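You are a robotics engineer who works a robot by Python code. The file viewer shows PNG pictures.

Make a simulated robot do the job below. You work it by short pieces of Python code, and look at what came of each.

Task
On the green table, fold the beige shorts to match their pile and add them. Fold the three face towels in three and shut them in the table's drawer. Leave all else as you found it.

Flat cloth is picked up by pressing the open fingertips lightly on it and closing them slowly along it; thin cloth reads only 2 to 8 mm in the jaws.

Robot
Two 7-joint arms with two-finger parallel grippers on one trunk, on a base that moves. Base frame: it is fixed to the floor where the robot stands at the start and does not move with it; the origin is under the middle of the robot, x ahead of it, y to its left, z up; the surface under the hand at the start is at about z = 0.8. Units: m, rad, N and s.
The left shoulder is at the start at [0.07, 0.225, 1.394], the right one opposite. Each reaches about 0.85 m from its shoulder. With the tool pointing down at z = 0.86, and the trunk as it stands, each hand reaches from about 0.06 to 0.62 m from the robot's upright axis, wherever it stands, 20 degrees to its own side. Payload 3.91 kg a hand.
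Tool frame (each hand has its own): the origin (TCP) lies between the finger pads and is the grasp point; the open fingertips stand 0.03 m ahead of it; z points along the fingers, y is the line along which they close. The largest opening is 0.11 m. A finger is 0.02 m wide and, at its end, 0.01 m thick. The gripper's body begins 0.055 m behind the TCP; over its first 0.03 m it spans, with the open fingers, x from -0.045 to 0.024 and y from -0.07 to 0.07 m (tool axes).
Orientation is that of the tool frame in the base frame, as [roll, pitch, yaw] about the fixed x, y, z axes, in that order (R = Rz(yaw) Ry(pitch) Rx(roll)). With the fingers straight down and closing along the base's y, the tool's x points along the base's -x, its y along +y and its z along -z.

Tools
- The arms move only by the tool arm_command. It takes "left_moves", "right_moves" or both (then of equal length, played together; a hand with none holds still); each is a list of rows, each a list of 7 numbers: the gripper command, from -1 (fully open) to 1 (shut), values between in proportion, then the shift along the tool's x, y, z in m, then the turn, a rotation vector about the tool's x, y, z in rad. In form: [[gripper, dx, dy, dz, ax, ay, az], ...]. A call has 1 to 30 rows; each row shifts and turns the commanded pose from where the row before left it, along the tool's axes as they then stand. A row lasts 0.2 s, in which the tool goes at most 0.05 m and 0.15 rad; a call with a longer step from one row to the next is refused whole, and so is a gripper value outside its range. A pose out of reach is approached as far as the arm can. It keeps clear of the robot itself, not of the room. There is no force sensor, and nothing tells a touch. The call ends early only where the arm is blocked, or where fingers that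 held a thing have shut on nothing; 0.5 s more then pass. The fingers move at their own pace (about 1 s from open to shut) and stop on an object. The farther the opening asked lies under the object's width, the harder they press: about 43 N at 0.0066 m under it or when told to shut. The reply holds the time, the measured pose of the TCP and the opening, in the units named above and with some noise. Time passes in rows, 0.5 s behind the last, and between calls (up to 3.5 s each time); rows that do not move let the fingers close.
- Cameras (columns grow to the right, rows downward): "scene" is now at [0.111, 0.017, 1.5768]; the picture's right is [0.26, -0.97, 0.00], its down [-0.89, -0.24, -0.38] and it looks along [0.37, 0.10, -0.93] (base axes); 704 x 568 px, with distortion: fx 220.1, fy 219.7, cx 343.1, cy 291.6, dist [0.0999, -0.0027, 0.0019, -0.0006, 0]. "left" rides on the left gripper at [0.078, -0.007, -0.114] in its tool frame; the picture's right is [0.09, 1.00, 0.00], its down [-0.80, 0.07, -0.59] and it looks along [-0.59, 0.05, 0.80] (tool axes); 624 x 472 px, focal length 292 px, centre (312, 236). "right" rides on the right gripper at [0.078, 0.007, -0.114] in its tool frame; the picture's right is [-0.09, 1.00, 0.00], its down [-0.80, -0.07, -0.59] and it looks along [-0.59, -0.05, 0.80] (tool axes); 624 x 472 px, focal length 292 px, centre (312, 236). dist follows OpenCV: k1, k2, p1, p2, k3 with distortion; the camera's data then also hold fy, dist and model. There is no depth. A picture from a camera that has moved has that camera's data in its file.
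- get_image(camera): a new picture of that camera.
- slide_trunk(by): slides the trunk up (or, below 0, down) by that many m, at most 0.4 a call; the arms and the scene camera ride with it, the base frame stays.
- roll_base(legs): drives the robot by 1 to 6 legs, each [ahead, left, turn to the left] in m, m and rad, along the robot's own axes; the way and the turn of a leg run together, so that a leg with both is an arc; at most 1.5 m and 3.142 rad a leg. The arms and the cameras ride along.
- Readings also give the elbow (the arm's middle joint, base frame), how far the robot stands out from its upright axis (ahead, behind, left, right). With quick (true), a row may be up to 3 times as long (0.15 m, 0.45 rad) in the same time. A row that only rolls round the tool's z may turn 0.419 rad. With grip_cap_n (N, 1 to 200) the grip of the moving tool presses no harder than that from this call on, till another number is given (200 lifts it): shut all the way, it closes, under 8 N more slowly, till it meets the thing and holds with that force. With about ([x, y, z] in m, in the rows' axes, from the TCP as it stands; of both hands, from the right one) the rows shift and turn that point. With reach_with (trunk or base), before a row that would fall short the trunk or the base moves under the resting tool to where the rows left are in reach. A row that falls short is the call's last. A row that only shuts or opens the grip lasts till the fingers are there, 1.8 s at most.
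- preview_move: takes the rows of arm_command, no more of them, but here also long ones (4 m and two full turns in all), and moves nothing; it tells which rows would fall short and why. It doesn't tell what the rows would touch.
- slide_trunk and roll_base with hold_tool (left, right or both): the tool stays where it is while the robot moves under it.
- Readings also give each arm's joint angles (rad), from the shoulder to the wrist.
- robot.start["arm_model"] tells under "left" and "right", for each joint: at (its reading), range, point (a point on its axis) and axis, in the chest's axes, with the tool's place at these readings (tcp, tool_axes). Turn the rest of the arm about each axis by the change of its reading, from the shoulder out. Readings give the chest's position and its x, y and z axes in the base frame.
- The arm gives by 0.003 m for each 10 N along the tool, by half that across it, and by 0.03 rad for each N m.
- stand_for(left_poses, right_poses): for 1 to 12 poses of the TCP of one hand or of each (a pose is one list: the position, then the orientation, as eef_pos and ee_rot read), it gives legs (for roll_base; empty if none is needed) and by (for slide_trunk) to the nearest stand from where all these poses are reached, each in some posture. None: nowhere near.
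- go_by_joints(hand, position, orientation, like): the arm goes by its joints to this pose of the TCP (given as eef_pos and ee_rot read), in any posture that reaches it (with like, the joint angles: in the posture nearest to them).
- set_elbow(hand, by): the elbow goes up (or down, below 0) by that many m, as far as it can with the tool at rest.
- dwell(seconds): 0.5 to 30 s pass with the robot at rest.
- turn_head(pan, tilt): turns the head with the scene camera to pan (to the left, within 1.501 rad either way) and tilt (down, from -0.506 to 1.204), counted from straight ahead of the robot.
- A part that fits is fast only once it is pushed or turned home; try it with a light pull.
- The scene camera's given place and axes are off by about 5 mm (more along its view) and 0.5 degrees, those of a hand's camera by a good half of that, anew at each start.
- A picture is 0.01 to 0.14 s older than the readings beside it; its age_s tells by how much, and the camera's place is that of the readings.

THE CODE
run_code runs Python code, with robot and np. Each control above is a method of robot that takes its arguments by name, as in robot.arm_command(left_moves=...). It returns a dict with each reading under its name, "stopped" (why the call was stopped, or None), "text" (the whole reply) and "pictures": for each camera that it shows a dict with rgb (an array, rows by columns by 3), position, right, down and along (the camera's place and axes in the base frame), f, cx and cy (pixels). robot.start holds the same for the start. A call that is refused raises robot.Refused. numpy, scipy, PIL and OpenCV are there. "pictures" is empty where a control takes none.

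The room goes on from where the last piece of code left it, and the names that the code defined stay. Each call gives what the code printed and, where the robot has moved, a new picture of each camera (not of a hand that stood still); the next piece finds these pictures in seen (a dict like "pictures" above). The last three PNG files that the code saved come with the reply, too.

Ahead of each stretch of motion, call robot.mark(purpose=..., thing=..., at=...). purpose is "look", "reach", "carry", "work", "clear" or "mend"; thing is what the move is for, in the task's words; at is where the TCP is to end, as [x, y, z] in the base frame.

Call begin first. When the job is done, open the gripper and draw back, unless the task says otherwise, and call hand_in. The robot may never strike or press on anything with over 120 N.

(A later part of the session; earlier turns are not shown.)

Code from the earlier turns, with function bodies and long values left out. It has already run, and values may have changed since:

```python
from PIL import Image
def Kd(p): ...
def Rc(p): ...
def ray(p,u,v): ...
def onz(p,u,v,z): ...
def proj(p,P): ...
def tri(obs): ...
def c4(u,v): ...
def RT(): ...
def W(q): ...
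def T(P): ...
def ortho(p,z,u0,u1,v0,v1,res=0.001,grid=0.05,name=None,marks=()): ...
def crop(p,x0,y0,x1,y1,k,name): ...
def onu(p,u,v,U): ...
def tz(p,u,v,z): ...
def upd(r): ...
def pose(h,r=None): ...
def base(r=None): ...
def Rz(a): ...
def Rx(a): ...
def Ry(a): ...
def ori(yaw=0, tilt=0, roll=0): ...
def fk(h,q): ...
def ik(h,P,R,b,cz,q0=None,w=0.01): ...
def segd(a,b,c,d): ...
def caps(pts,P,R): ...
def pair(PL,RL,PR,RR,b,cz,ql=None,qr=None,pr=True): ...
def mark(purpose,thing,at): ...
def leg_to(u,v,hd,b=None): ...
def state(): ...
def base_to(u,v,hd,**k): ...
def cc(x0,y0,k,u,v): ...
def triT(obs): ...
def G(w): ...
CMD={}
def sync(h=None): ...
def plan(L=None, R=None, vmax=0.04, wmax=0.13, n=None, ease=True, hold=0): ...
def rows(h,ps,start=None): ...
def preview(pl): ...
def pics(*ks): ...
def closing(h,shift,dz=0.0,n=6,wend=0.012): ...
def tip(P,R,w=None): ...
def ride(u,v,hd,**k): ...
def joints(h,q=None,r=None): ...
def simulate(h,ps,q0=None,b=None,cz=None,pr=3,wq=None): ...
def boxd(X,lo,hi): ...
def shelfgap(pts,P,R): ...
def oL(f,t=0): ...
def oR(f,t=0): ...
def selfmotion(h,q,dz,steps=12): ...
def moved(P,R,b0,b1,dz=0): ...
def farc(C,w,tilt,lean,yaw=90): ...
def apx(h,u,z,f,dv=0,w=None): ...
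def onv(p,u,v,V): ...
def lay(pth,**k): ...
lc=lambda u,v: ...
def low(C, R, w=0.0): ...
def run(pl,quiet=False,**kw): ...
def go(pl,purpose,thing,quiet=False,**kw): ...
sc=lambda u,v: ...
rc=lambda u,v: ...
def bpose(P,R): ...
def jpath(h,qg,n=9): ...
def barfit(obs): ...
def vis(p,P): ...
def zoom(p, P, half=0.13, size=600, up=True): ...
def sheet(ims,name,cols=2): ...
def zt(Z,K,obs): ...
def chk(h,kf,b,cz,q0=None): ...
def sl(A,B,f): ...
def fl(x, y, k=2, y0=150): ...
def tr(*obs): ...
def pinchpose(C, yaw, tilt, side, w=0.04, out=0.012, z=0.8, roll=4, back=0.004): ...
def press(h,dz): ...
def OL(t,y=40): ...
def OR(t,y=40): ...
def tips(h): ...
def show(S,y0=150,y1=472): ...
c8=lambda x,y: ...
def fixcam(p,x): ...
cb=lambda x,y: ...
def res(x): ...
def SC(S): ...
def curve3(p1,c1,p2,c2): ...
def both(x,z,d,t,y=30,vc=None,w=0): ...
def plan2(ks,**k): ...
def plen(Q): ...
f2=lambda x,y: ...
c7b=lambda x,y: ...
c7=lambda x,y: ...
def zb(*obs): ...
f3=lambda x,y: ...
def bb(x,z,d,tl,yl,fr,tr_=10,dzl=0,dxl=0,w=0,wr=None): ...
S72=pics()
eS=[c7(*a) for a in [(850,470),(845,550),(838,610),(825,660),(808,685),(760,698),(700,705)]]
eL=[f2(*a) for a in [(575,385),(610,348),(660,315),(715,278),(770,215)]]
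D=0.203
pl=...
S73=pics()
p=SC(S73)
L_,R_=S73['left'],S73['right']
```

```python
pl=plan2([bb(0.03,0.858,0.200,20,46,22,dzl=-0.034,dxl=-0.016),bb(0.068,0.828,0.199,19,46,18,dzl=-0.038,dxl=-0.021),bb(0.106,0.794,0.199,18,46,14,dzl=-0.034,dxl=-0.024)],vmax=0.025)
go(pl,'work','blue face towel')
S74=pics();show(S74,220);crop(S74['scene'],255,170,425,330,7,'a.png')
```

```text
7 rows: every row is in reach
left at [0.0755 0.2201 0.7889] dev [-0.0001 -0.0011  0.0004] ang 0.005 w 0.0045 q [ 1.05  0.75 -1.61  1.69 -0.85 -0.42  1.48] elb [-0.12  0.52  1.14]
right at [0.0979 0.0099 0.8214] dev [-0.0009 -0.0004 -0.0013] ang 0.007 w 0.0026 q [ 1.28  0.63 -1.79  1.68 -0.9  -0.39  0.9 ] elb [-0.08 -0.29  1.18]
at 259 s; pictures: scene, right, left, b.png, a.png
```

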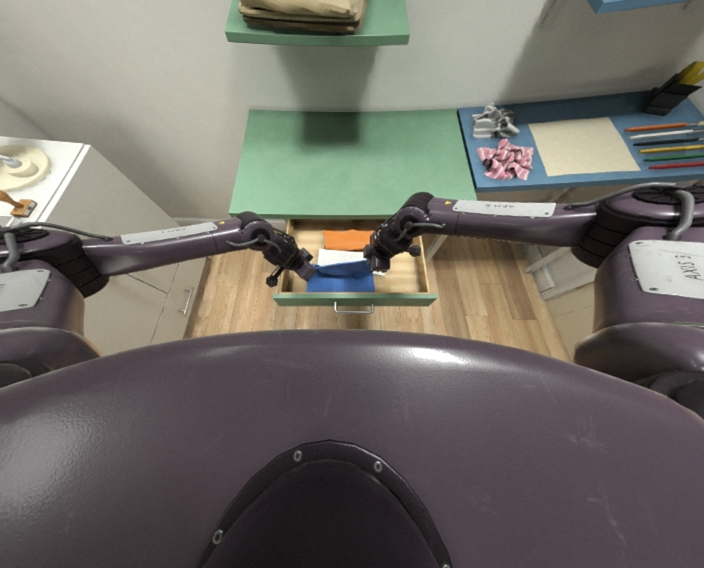

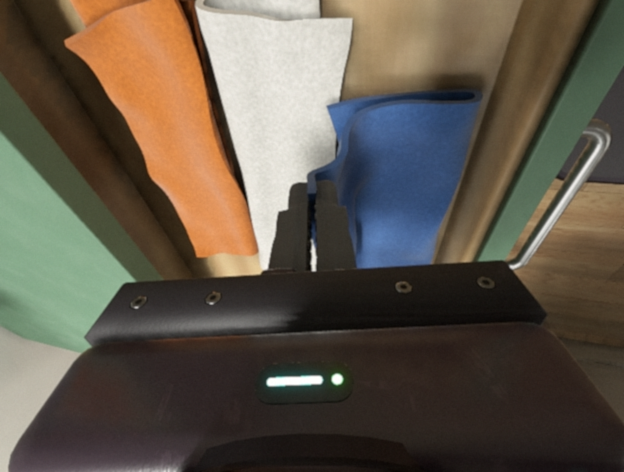

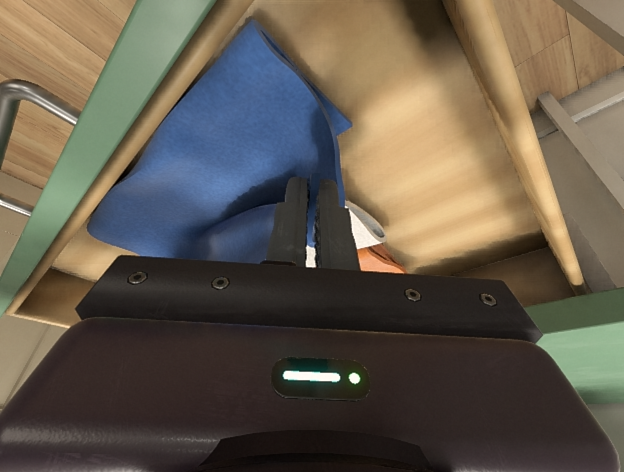

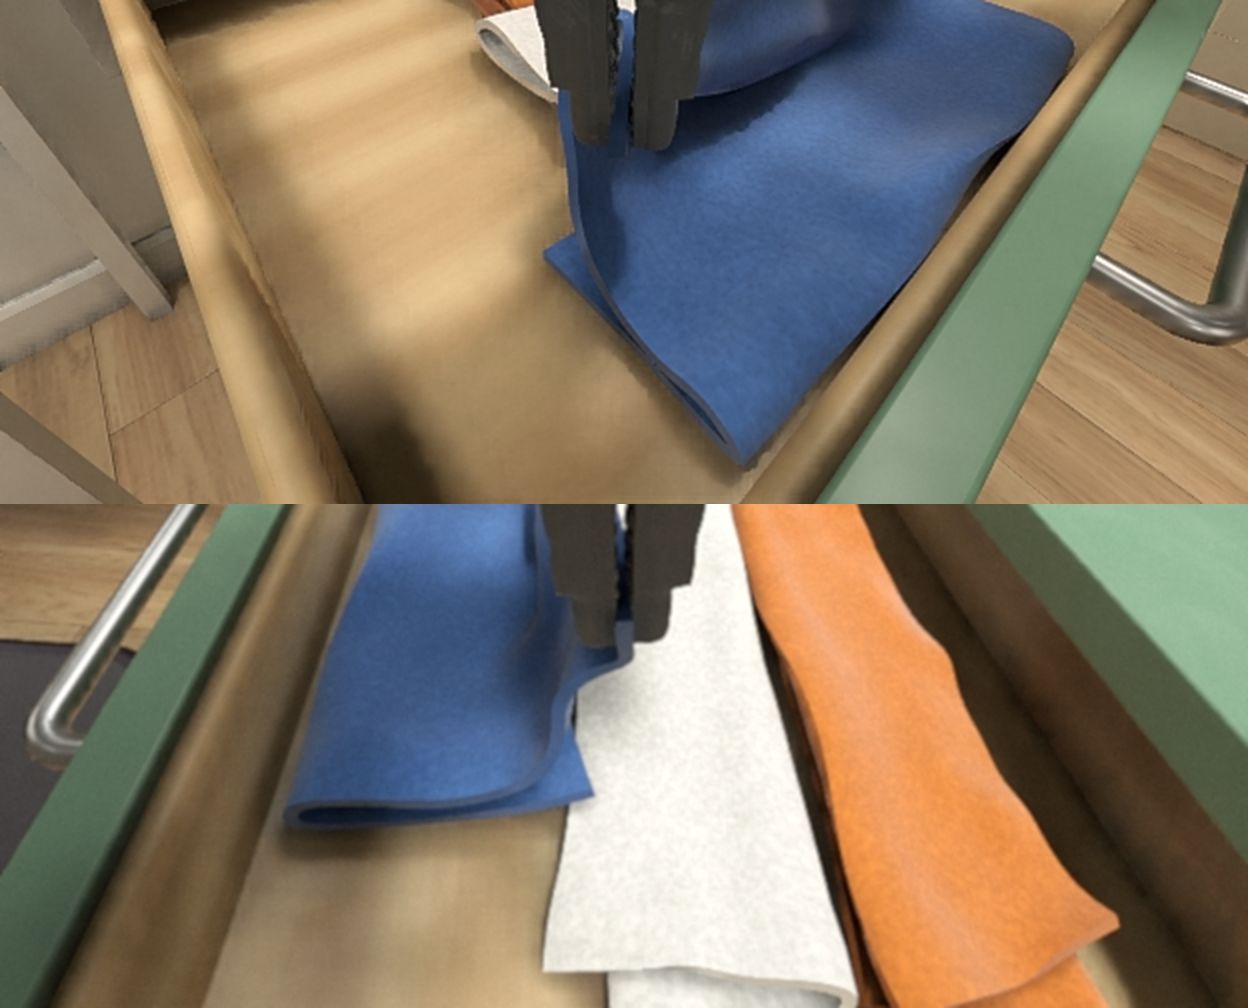

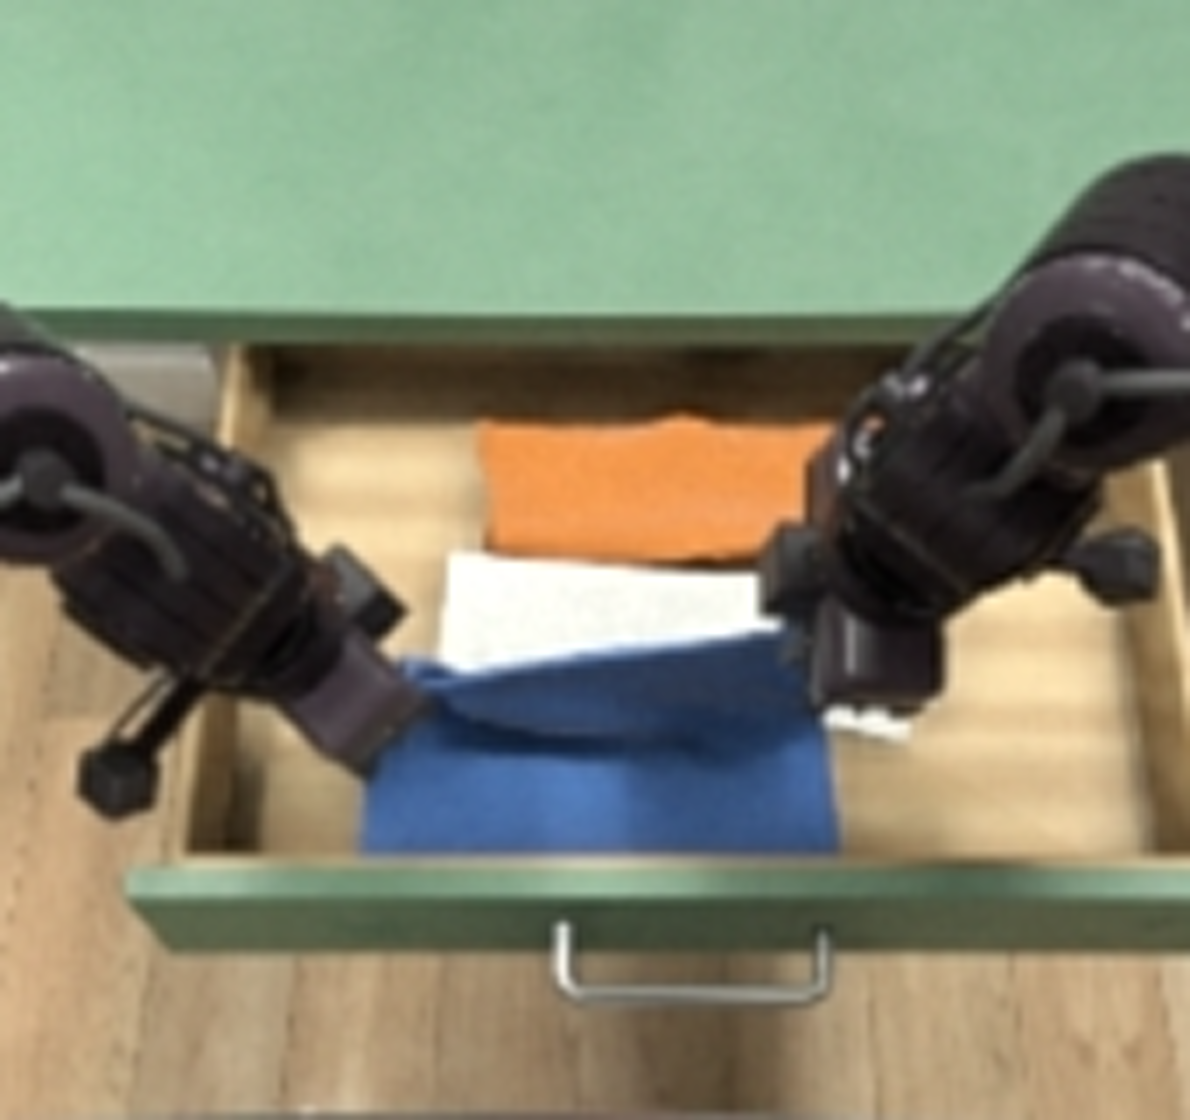

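```python
p=SC(S74);L_,R_=S74['left'],S74['right'];print(tips('left'),tips('right'))
print('L: free',tz(L_,*f2(544,256),0.704).round(3),'apex',tz(L_,*f2(744,464),0.708).round(3),'mid',[tz(L_,*f2(*a),0.712).round(3) for a in [(860,325),(985,165)]])
print('R: free',tz(R_,*f2(594,796),0.722).round(3),'apex',tz(R_,*f2(286,815),0.712).round(3),[tz(R_,*f2(*a),0.712).round(3) for a in [(320,670),(360,565)]],'bend2',tz(R_,*f2(540,780),0.725).round(3))
print('wall foot',[tz(R_,*f2(*a),0.70).round(3) for a in [(205,1000),(270,780)]],'wall top inner',[tz(R_,*f2(*a),0.766).round(3) for a in [(85,1000),(350,510)]],'panel inner top',[tz(R_,*f2(*a),0.772).round(3) for a in [(50,990),(290,510)]])
print('by left: wall top inner',[tz(L_,*f2(*a),0.766).round(3) for a in [(745,498),(900,290)]],'panel inner top',[tz(L_,*f2(*a),0.772).round(3) for a in [(820,498),(1150,5)]])
print('left edge',[onv(L_,*f2(*a),v).round(3) for a,v in [((562,95),0.215),((572,180),0.225),((590,260),0.231),((630,335),0.234),((700,405),0.235)]])
```

```text
[0.082  0.2134 0.7604] [0.1053 0.0151 0.7928]
L: free [0.092 0.237 0.704] apex [0.013 0.235 0.708] mid [array([0.012, 0.185, 0.712]), array([0.013, 0.096, 0.712])]
R: free [ 0.112 -0.005  0.722] apex [ 0.017 -0.008  0.712] [array([0.013, 0.044, 0.712]), array([0.014, 0.098, 0.712])] bend2 [ 0.093 -0.001  0.725]
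wall foot [array([ 0.009, -0.051,  0.7  ]), array([0.006, 0.008, 0.7  ])] wall top inner [array([ 0.008, -0.061,  0.766]), array([0.02 , 0.074, 0.766])] panel inner top [array([ 0.004, -0.06 ,  0.772]), array([0.004, 0.064, 0.772])]
by left: wall top inner [array([0.004, 0.259, 0.766]), array([0.005, 0.21 , 0.766])] panel inner top [array([-0.004,  0.253,  0.772]), array([-0.001,  0.055,  0.772])]
left edge [array([0.109, 0.215, 0.748]), array([0.092, 0.225, 0.731]), array([0.076, 0.231, 0.714]), array([0.054, 0.234, 0.706]), array([0.027, 0.235, 0.713])]
at 259 s; pictures: none, as the robot has not moved
```

```python
D=0.201
pl=plan2([bb(0.09,0.781,0.200,17,46,11,dzl=-0.028,dxl=-0.018),bb(0.06,0.755,D,16,46,6,dzl=-0.015,dxl=-0.006),bb(0.037,0.732,D,15,46,2,dzl=-0.001,dxl=0.004)],vmax=0.022)
go(pl,'work','blue face towel')
S75=pics();show(S75,220);crop(S75['scene'],255,170,425,330,7,'a.png')
```

```text
6 rows: every row is in reach
left at [0.0369 0.2209 0.7608] dev [ 0.0013 -0.0002  0.0008] ang 0.004 w 0.0045 q [ 0.98  0.75 -1.64  1.72 -0.83 -0.48  1.49] elb [-0.13  0.52  1.12]
right at [0.0353 0.0095 0.7611] dev [-0.0007  0.0002 -0.0004] ang 0.009 w 0.0026 q [ 1.18  0.59 -1.84  1.61 -0.91 -0.28  0.93] elb [-0.08 -0.27  1.15]
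at 261 s; pictures: scene, right, left, b.png, a.png
```

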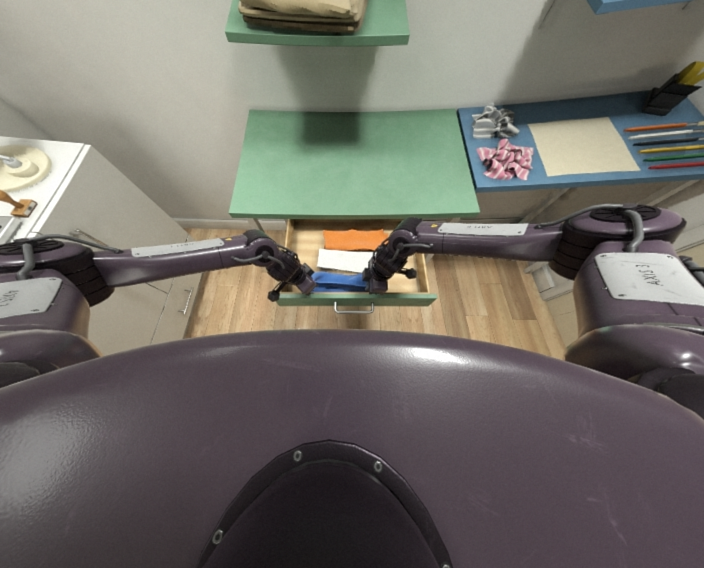

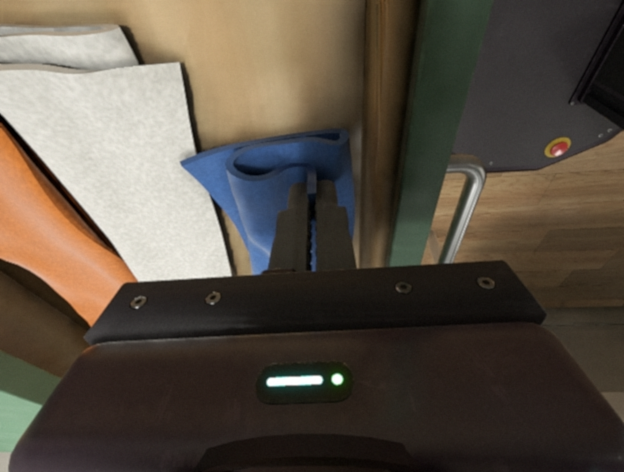

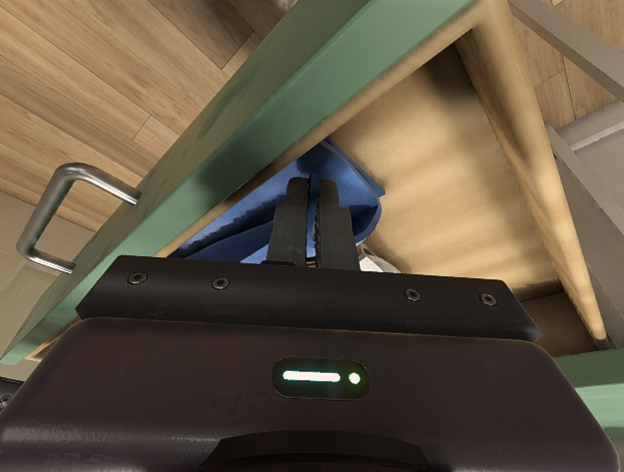

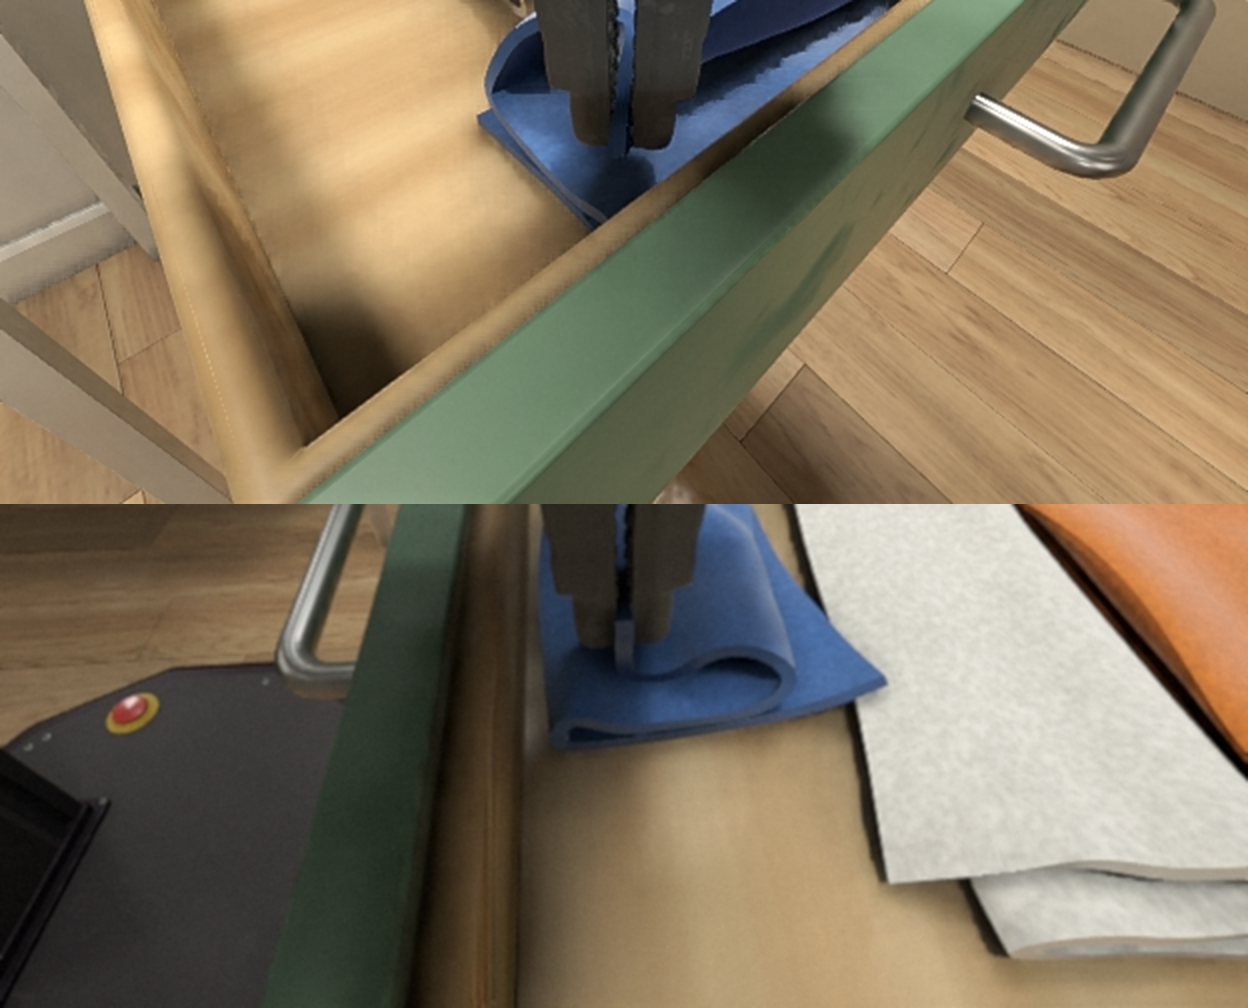

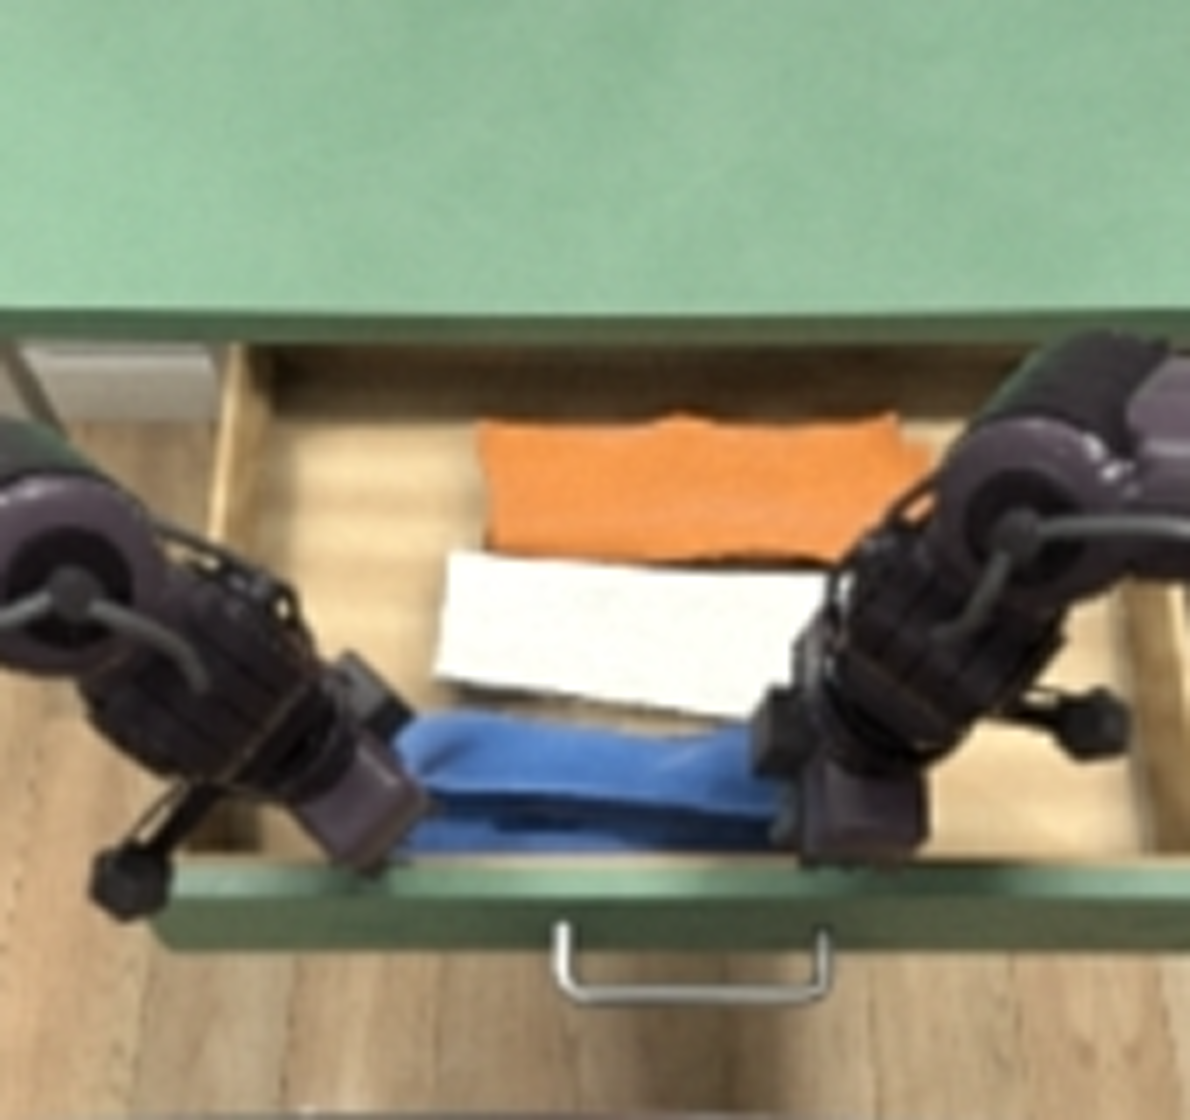

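```python
p=SC(S75);L_,R_=S75['left'],S75['right'];print(tips('left'),tips('right'))
pts=[(888,686),(800,710),(700,728),(600,744),(555,740),(570,722),(650,727),(740,715),(785,698),(792,670),(755,651),(710,658),(680,674),(640,677),(624,660),(624,622)]
Q=[onv(R_,*f2(*a),v) for a,v in zip(pts,[-0.005,-0.006,-0.007,-0.008,-0.008,-0.008,-0.006,-0.003,-0.001,0,0.001,0.002,0.003,0.004,0.004,0.002])]
s=np.r_[0,np.cumsum(np.linalg.norm(np.diff(Q,axis=0),axis=1))]
for q,x in zip(Q,s): print(q.round(3),round(x,3))
print('left',[onv(L_,*f2(*a),v).round(3) for a,v in [((478,117),0.237),((560,195),0.235),((500,120),0.232),((487,85),0.228),((500,45),0.222),((535,15),0.217)]])
print('scene far',[tz(p,*c7(*a),0.725).round(3) for a in [(420,718),(490,712),(600,728),(680,738)]],'top edge',[tz(p,*c7(*a),0.745).round(3) for a in [(450,790),(600,793),(760,810)]])
Image.fromarray(np.hstack([zoom(L_,[0.06,0.21,0.725],0.06)[0],zoom(R_,[0.06,0.0,0.72],0.065)[0]])).save('a.png')
```

```text
[0.0424 0.2152 0.7318] [0.0366 0.0148 0.7316]
[ 0.111 -0.005  0.718] 0.0
[ 0.087 -0.006  0.71 ] 0.025
[ 0.058 -0.007  0.706] 0.054
[ 0.03  -0.008  0.702] 0.083
[ 0.017 -0.008  0.707] 0.096
[ 0.022 -0.008  0.716] 0.106
[ 0.044 -0.006  0.706] 0.13
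[ 0.071 -0.003  0.704] 0.158
[ 0.084 -0.001  0.708] 0.172
[0.084 0.    0.721] 0.185
[0.072 0.001 0.73 ] 0.2
[0.06  0.002 0.727] 0.212
[0.053 0.003 0.718] 0.223
[0.042 0.004 0.716] 0.234
[0.037 0.004 0.725] 0.244
[0.036 0.002 0.744] 0.264
left [array([0.091, 0.237, 0.704]), array([0.048, 0.235, 0.706]), array([0.086, 0.232, 0.704]), array([0.1  , 0.228, 0.707]), array([0.098, 0.222, 0.724]), array([0.082, 0.217, 0.743])]
scene far [array([0.097, 0.209, 0.725]), array([0.101, 0.172, 0.725]), array([0.092, 0.113, 0.725]), array([0.087, 0.07 , 0.725])] top edge [array([0.046, 0.188, 0.745]), array([0.046, 0.111, 0.745]), array([0.037, 0.03 , 0.745])]
at 261 s; pictures: a.png
```

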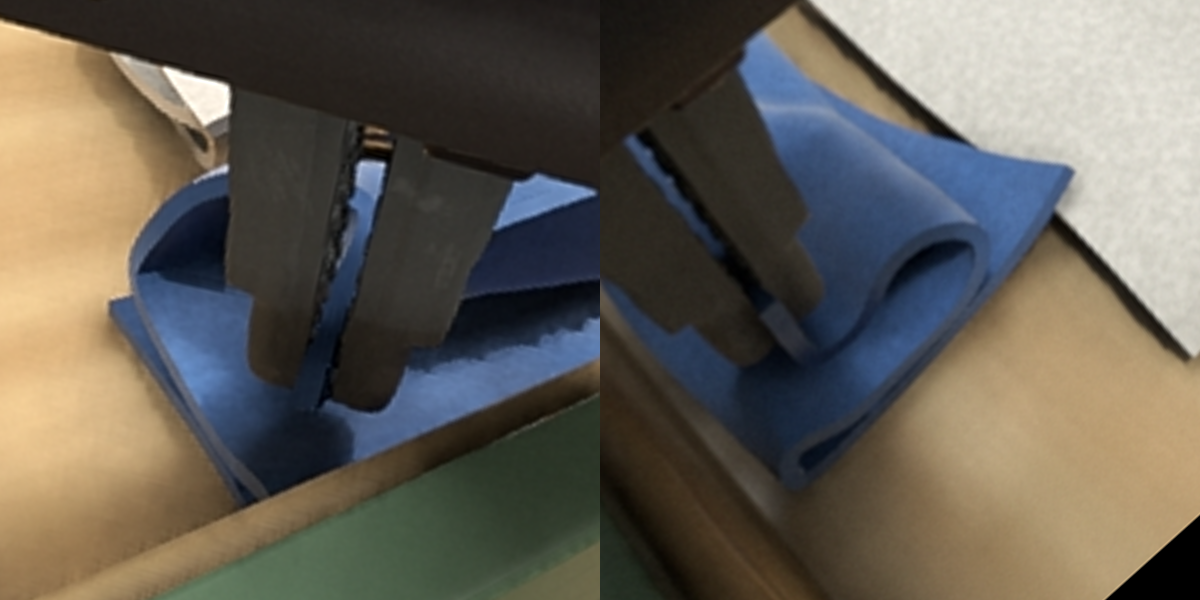

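```python
PL,RL,_=CMD['left'];PR,RR,_=CMD['right']
yl=np.array([0.72,0.69,0])
Ls=[(PL+[0,0,0.0],RL,0),(PL+yl*0.007,RL,0.018),(PL+yl*0.012,RL,0.028),(PL+yl*0.014+[0,0,0.006],RL,0.03),(PL+yl*0.016+[0,0,0.03],RL,0.032),(PL+yl*0.016+[0,0,0.07],RL,0.034),(PL+yl*0.016+[0,0,0.095],RL,0.035)]
Rs=[(PR+[0.008,0,0.002],RR,0),(PR+[0.011,0,0.003],RR,0.016),(PR+[0.012,0,0.005],RR,0.022),(PR+[0.012,0,0.012],RR,0.024),(PR+[0.012,0,0.036],RR,0.026),(PR+[0.012,-0.004,0.075],RR,0.028),(PR+[0.012,-0.008,0.10],RR,0.03)]
go({'left':Ls,'right':Rs},'clear','blue face towel')
S76=pics();show(S76,220);crop(S76['scene'],255,170,425,330,7,'a.png')
```

```text
7 rows: every row is in reach
left at [0.0479 0.2324 0.8561] dev [0.0008 0.0003 0.0011] ang 0.003 w 0.0339 q [ 1.15  0.84 -1.55  1.9  -1.1  -0.41  1.68] elb [-0.13  0.54  1.17]
right at [0.048  0.0007 0.8613] dev [ 0.     -0.0006 -0.0002] ang 0.008 w 0.0306 q [ 1.34  0.68 -1.72  1.79 -1.14 -0.18  1.06] elb [-0.08 -0.3   1.2 ]
at 264 s; pictures: scene, right, left, b.png, a.png
```

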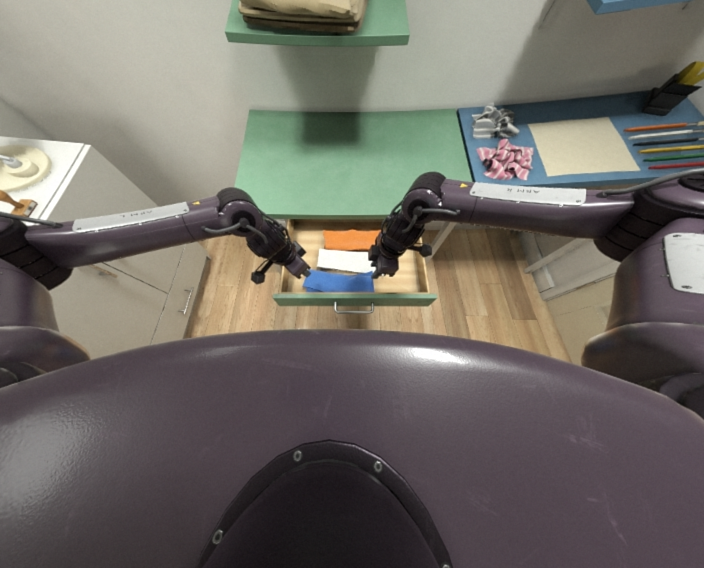

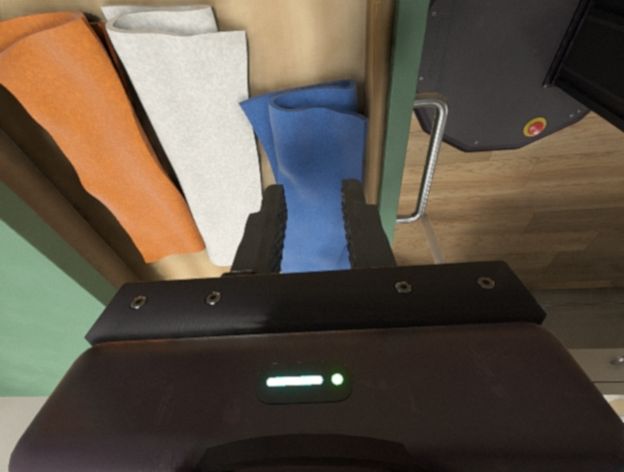

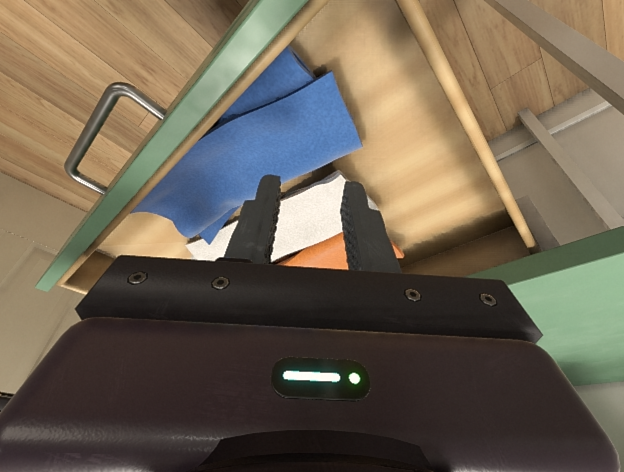

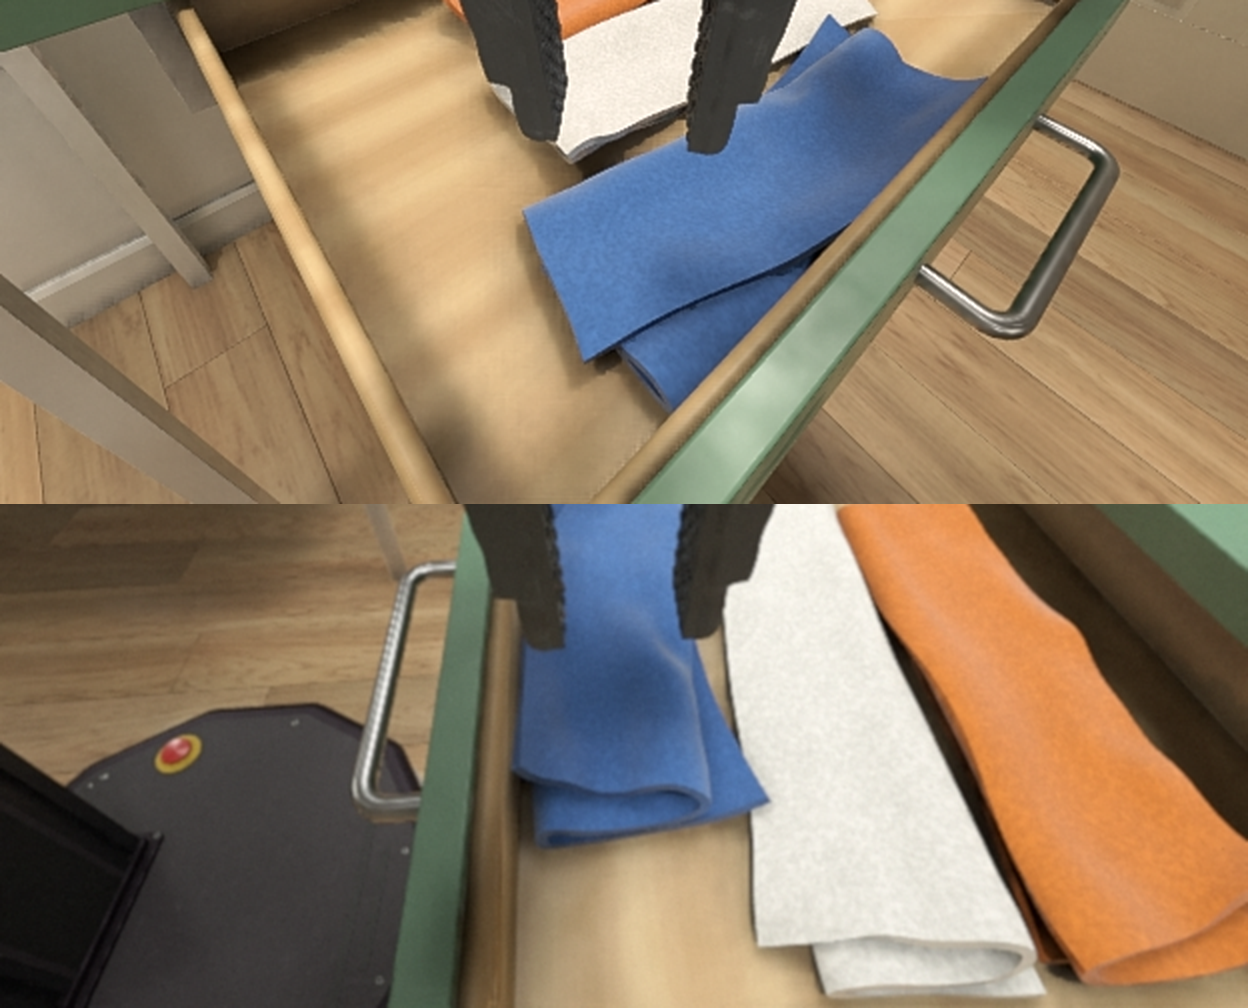

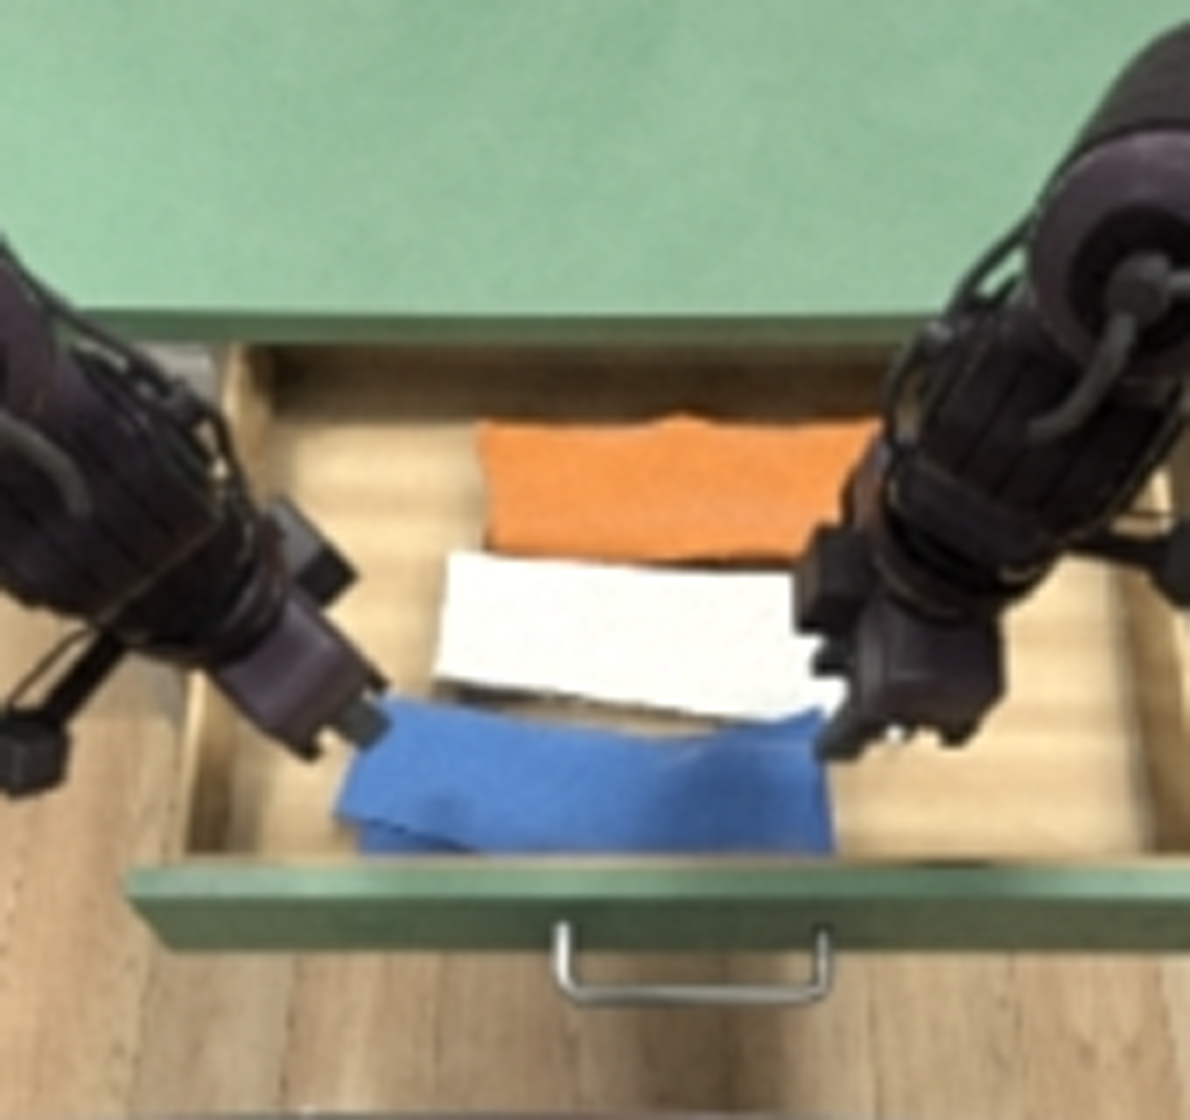

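```python
p=SC(S76);L_,R_=S76['left'],S76['right']
print('blue top L',tr((L_,*f2(585,360)),(p,*c7(333,812))),'fold2 L',tr((L_,*f2(524,210)),(p,*c7(385,697))))
print('blue top R',tr((R_,*f2(513,768)),(L_,*f2(1003,78))),'fold2 R',tr((R_,*f2(708,795)),(L_,*f2(878,30))),'free R',tr((R_,*f2(770,801)),(L_,*f2(830,15))),'apex1 R',tz(R_,*f2(537,838),0.71).round(3))
print('white top R',tz(R_,*f2(758,945),0.722).round(3),'apex1 R',tz(R_,*f2(828,993),0.711).round(3),'fold2 R',tz(R_,*f2(1035,955),0.718).round(3),'free R',tz(R_,*f2(1046,992),0.704).round(3))
print('white top R tri',tr((R_,*f2(758,945)),(S75['right'],*f2(886,882))),'apex1',tr((R_,*f2(828,993)),(S75['right'],*f2(1008,955))))
o1=ortho(R_,0.717,-0.02,0.32,-0.10,0.10,res=0.0004,grid=0.02);o2=ortho(L_,0.717,-0.02,0.32,0.08,0.28,res=0.0004,grid=0.02)
Image.fromarray(np.hstack([o2,o1])).save('a.png')
ortho(p,0.717,-0.02,0.32,-0.12,0.30,res=0.0004,grid=0.02,name='b.png');
Image.fromarray(np.hstack([zoom(S73['left'],[0.16,0.2,0.715],0.06)[0],zoom(S74['left'],[0.16,0.2,0.715],0.06)[0]])).save('c.png')
```

```text
blue top L (array([0.0436, 0.2509, 0.7222]), array([0.0001, 0.0001])) fold2 L (array([0.1157, 0.2301, 0.7135]), array([0., 0.]))
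blue top R (array([0.007 , 0.007 , 0.7421]), array([0.0027, 0.0027])) fold2 R (array([ 0.0802, -0.0034,  0.7258]), array([0.0046, 0.0046])) free R (array([ 0.1096, -0.004 ,  0.7178]), array([0.0015, 0.0015])) apex1 R [ 0.016 -0.007  0.71 ]
white top R [ 0.093 -0.052  0.722] apex1 R [ 0.115 -0.065  0.711] fold2 R [ 0.188 -0.062  0.718] free R [ 0.194 -0.071  0.704]
white top R tri (array([ 0.0976, -0.0479,  0.7001]), array([0.0001, 0.0001])) apex1 (array([ 0.1179, -0.0647,  0.7027]), array([0.0004, 0.0004]))
at 264 s; pictures: a.png, b.png, c.png
```

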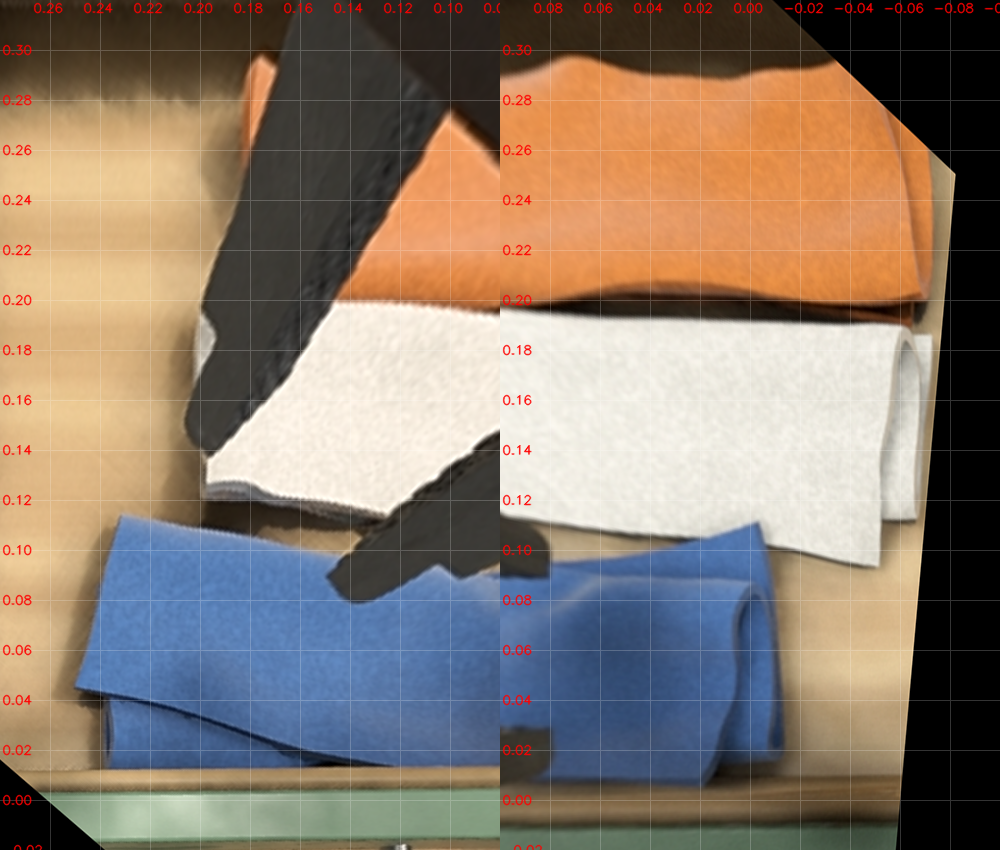

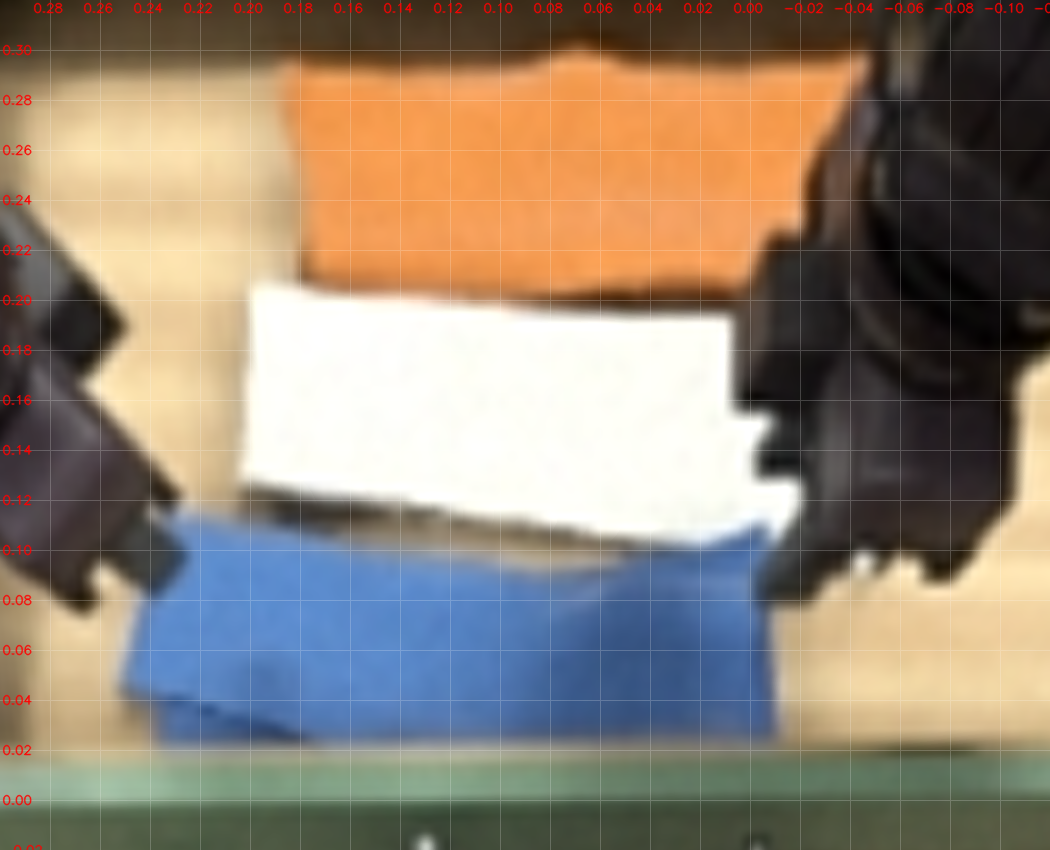

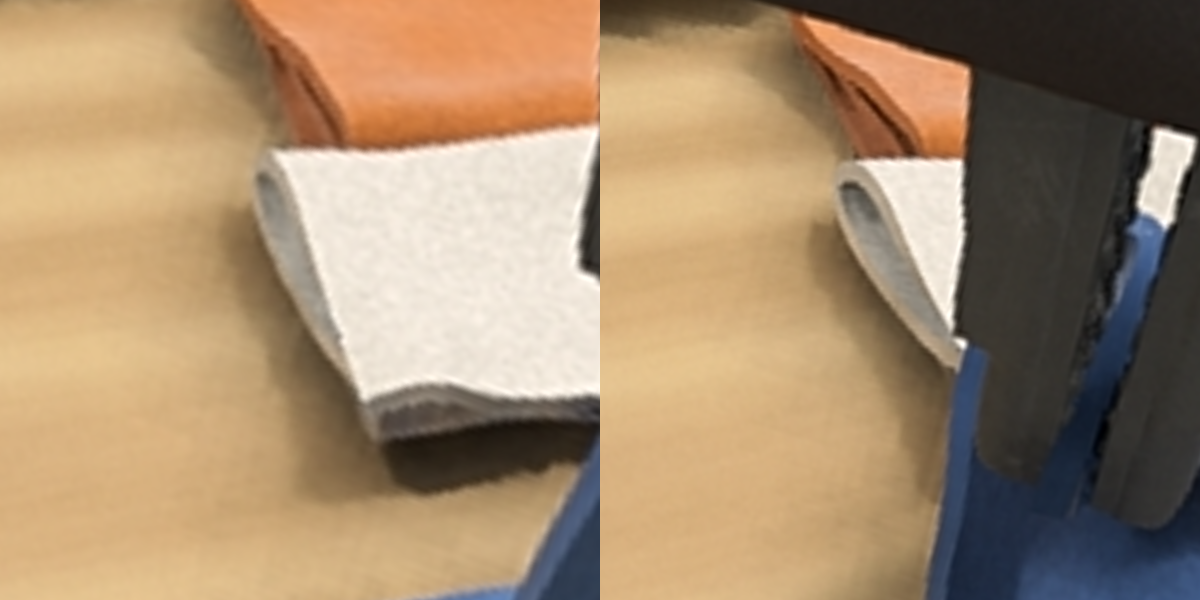

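```python
RL=OL(12,46);RR=oR(2,8)
KL=low([0.076,0.222,0.7115],RL,0.004);KR=low([0.122,-0.036,0.7115],RR,0.004)
pl=plan(L=[(KL[0]+[-0.003,0.001,0.035],RL,0.0),(KL[0],RL,0)],R=[(KR[0]+[-0.008,0.004,0.04],RR,0.0),(KR[0],RR,0)],vmax=0.03)
go(pl,'mend','blue and white face towels',hand='left')
S77=pics('left','right');show(S77,220)
```

```text
7 rows: every row is in reach
left at [0.0797 0.2197 0.7444] dev [0.0013 0.0002 0.0015] ang 0.003 w 0.0 q [ 1.03  0.61 -1.65  1.48 -0.89 -0.39  1.47] elb [-0.1   0.48  1.12]
right at [ 0.1212 -0.0308  0.7425] dev [ 0.0003 -0.0005 -0.0003] ang 0.004 w 0.0 q [ 1.2   0.48 -1.84  1.23 -0.92 -0.09  0.73] elb [-0.06 -0.24  1.15]
at 265 s; pictures: scene, right, left, b.png
```

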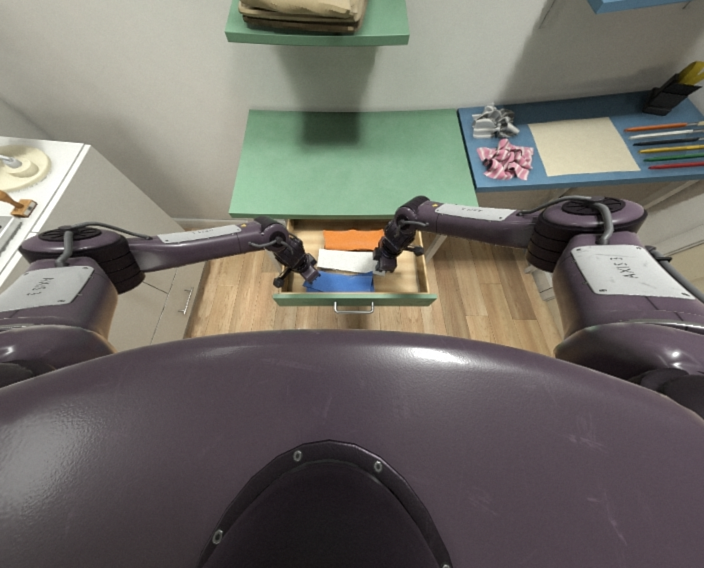

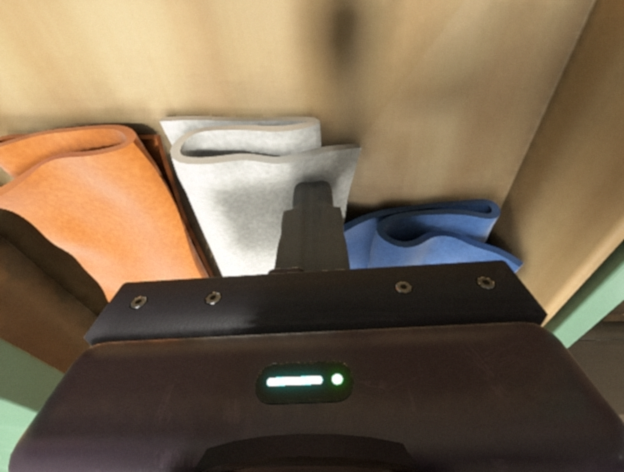

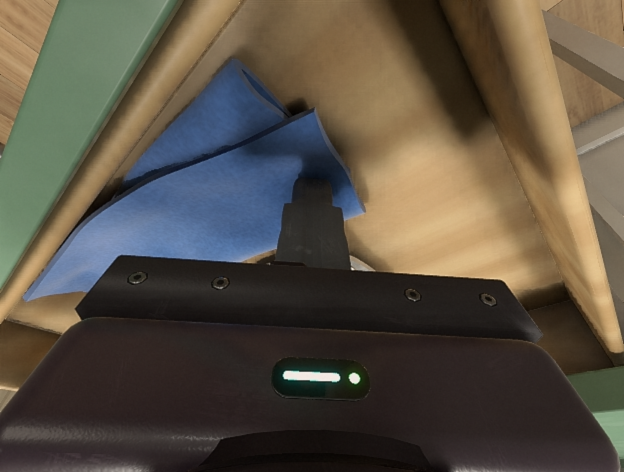

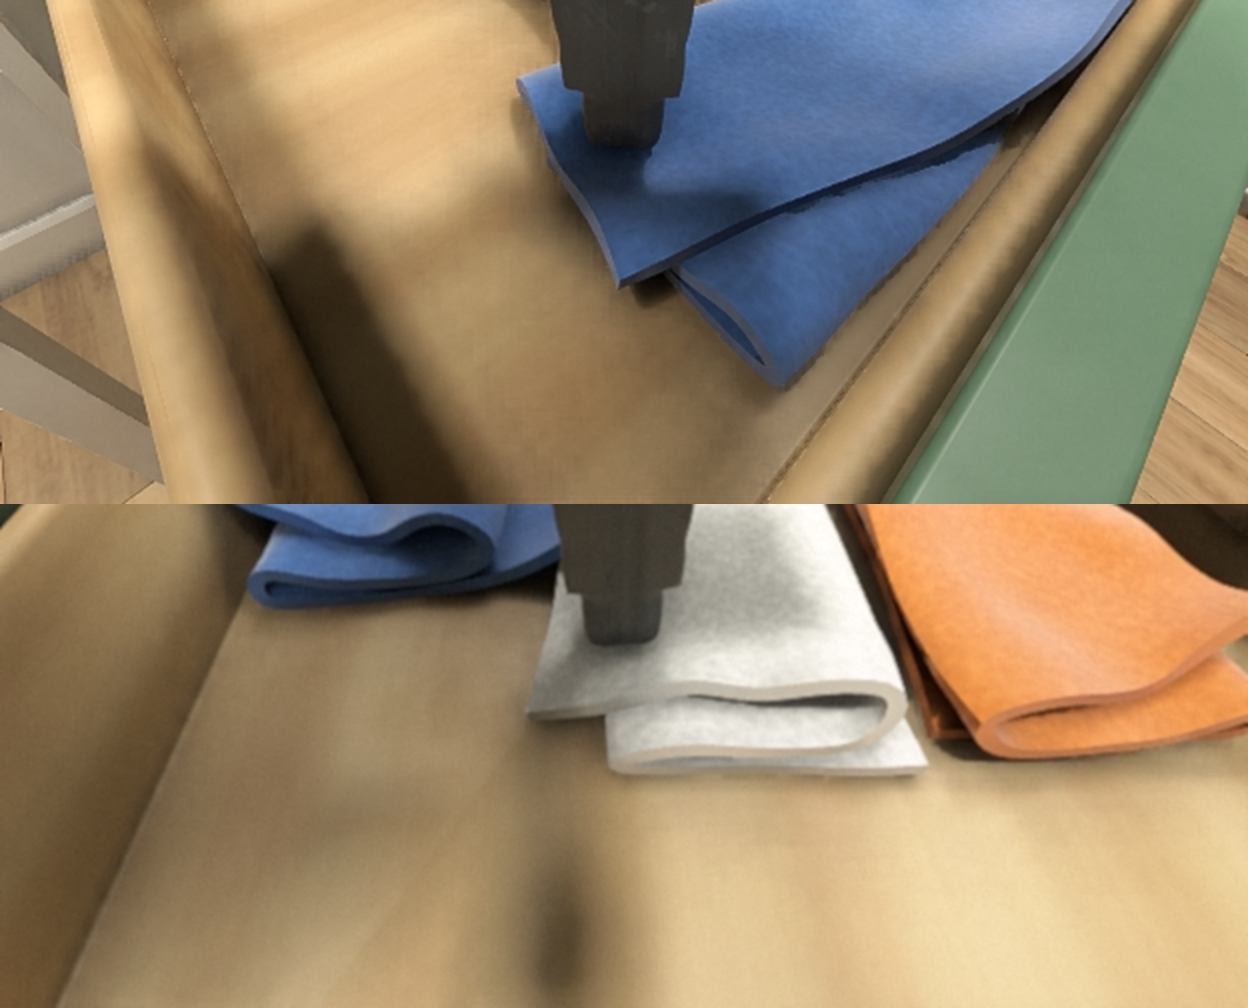

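```python
PL,RL,_=CMD['left'];PR,RR,_=CMD['right']
pl=plan(L=[(PL+[-0.004,-0.001,0],RL,0),(PL+[-0.036,-0.012,0],RL,0)],R=[(PR+[0.001,0,-0.002],RR,0),(PR+[0.021,-0.012,-0.002],RR,0)],vmax=0.012)
go(pl,'mend','blue and white face towels',hand='left')
S78=pics();show(S78,220)
```

```text
5 rows: every row is in reach
left at [0.0438 0.2082 0.7444] dev [0.0014 0.0008 0.0015] ang 0.003 w 0.0 q [ 0.99  0.64 -1.66  1.6  -0.89 -0.47  1.53] elb [-0.11  0.49  1.12]
right at [ 0.1414 -0.0426  0.7414] dev [-0.0005 -0.0003  0.0006] ang 0.002 w 0.0 q [ 1.2   0.45 -1.84  1.12 -0.93 -0.03  0.68] elb [-0.06 -0.24  1.15]
at 267 s; pictures: scene, right, left, b.png
```

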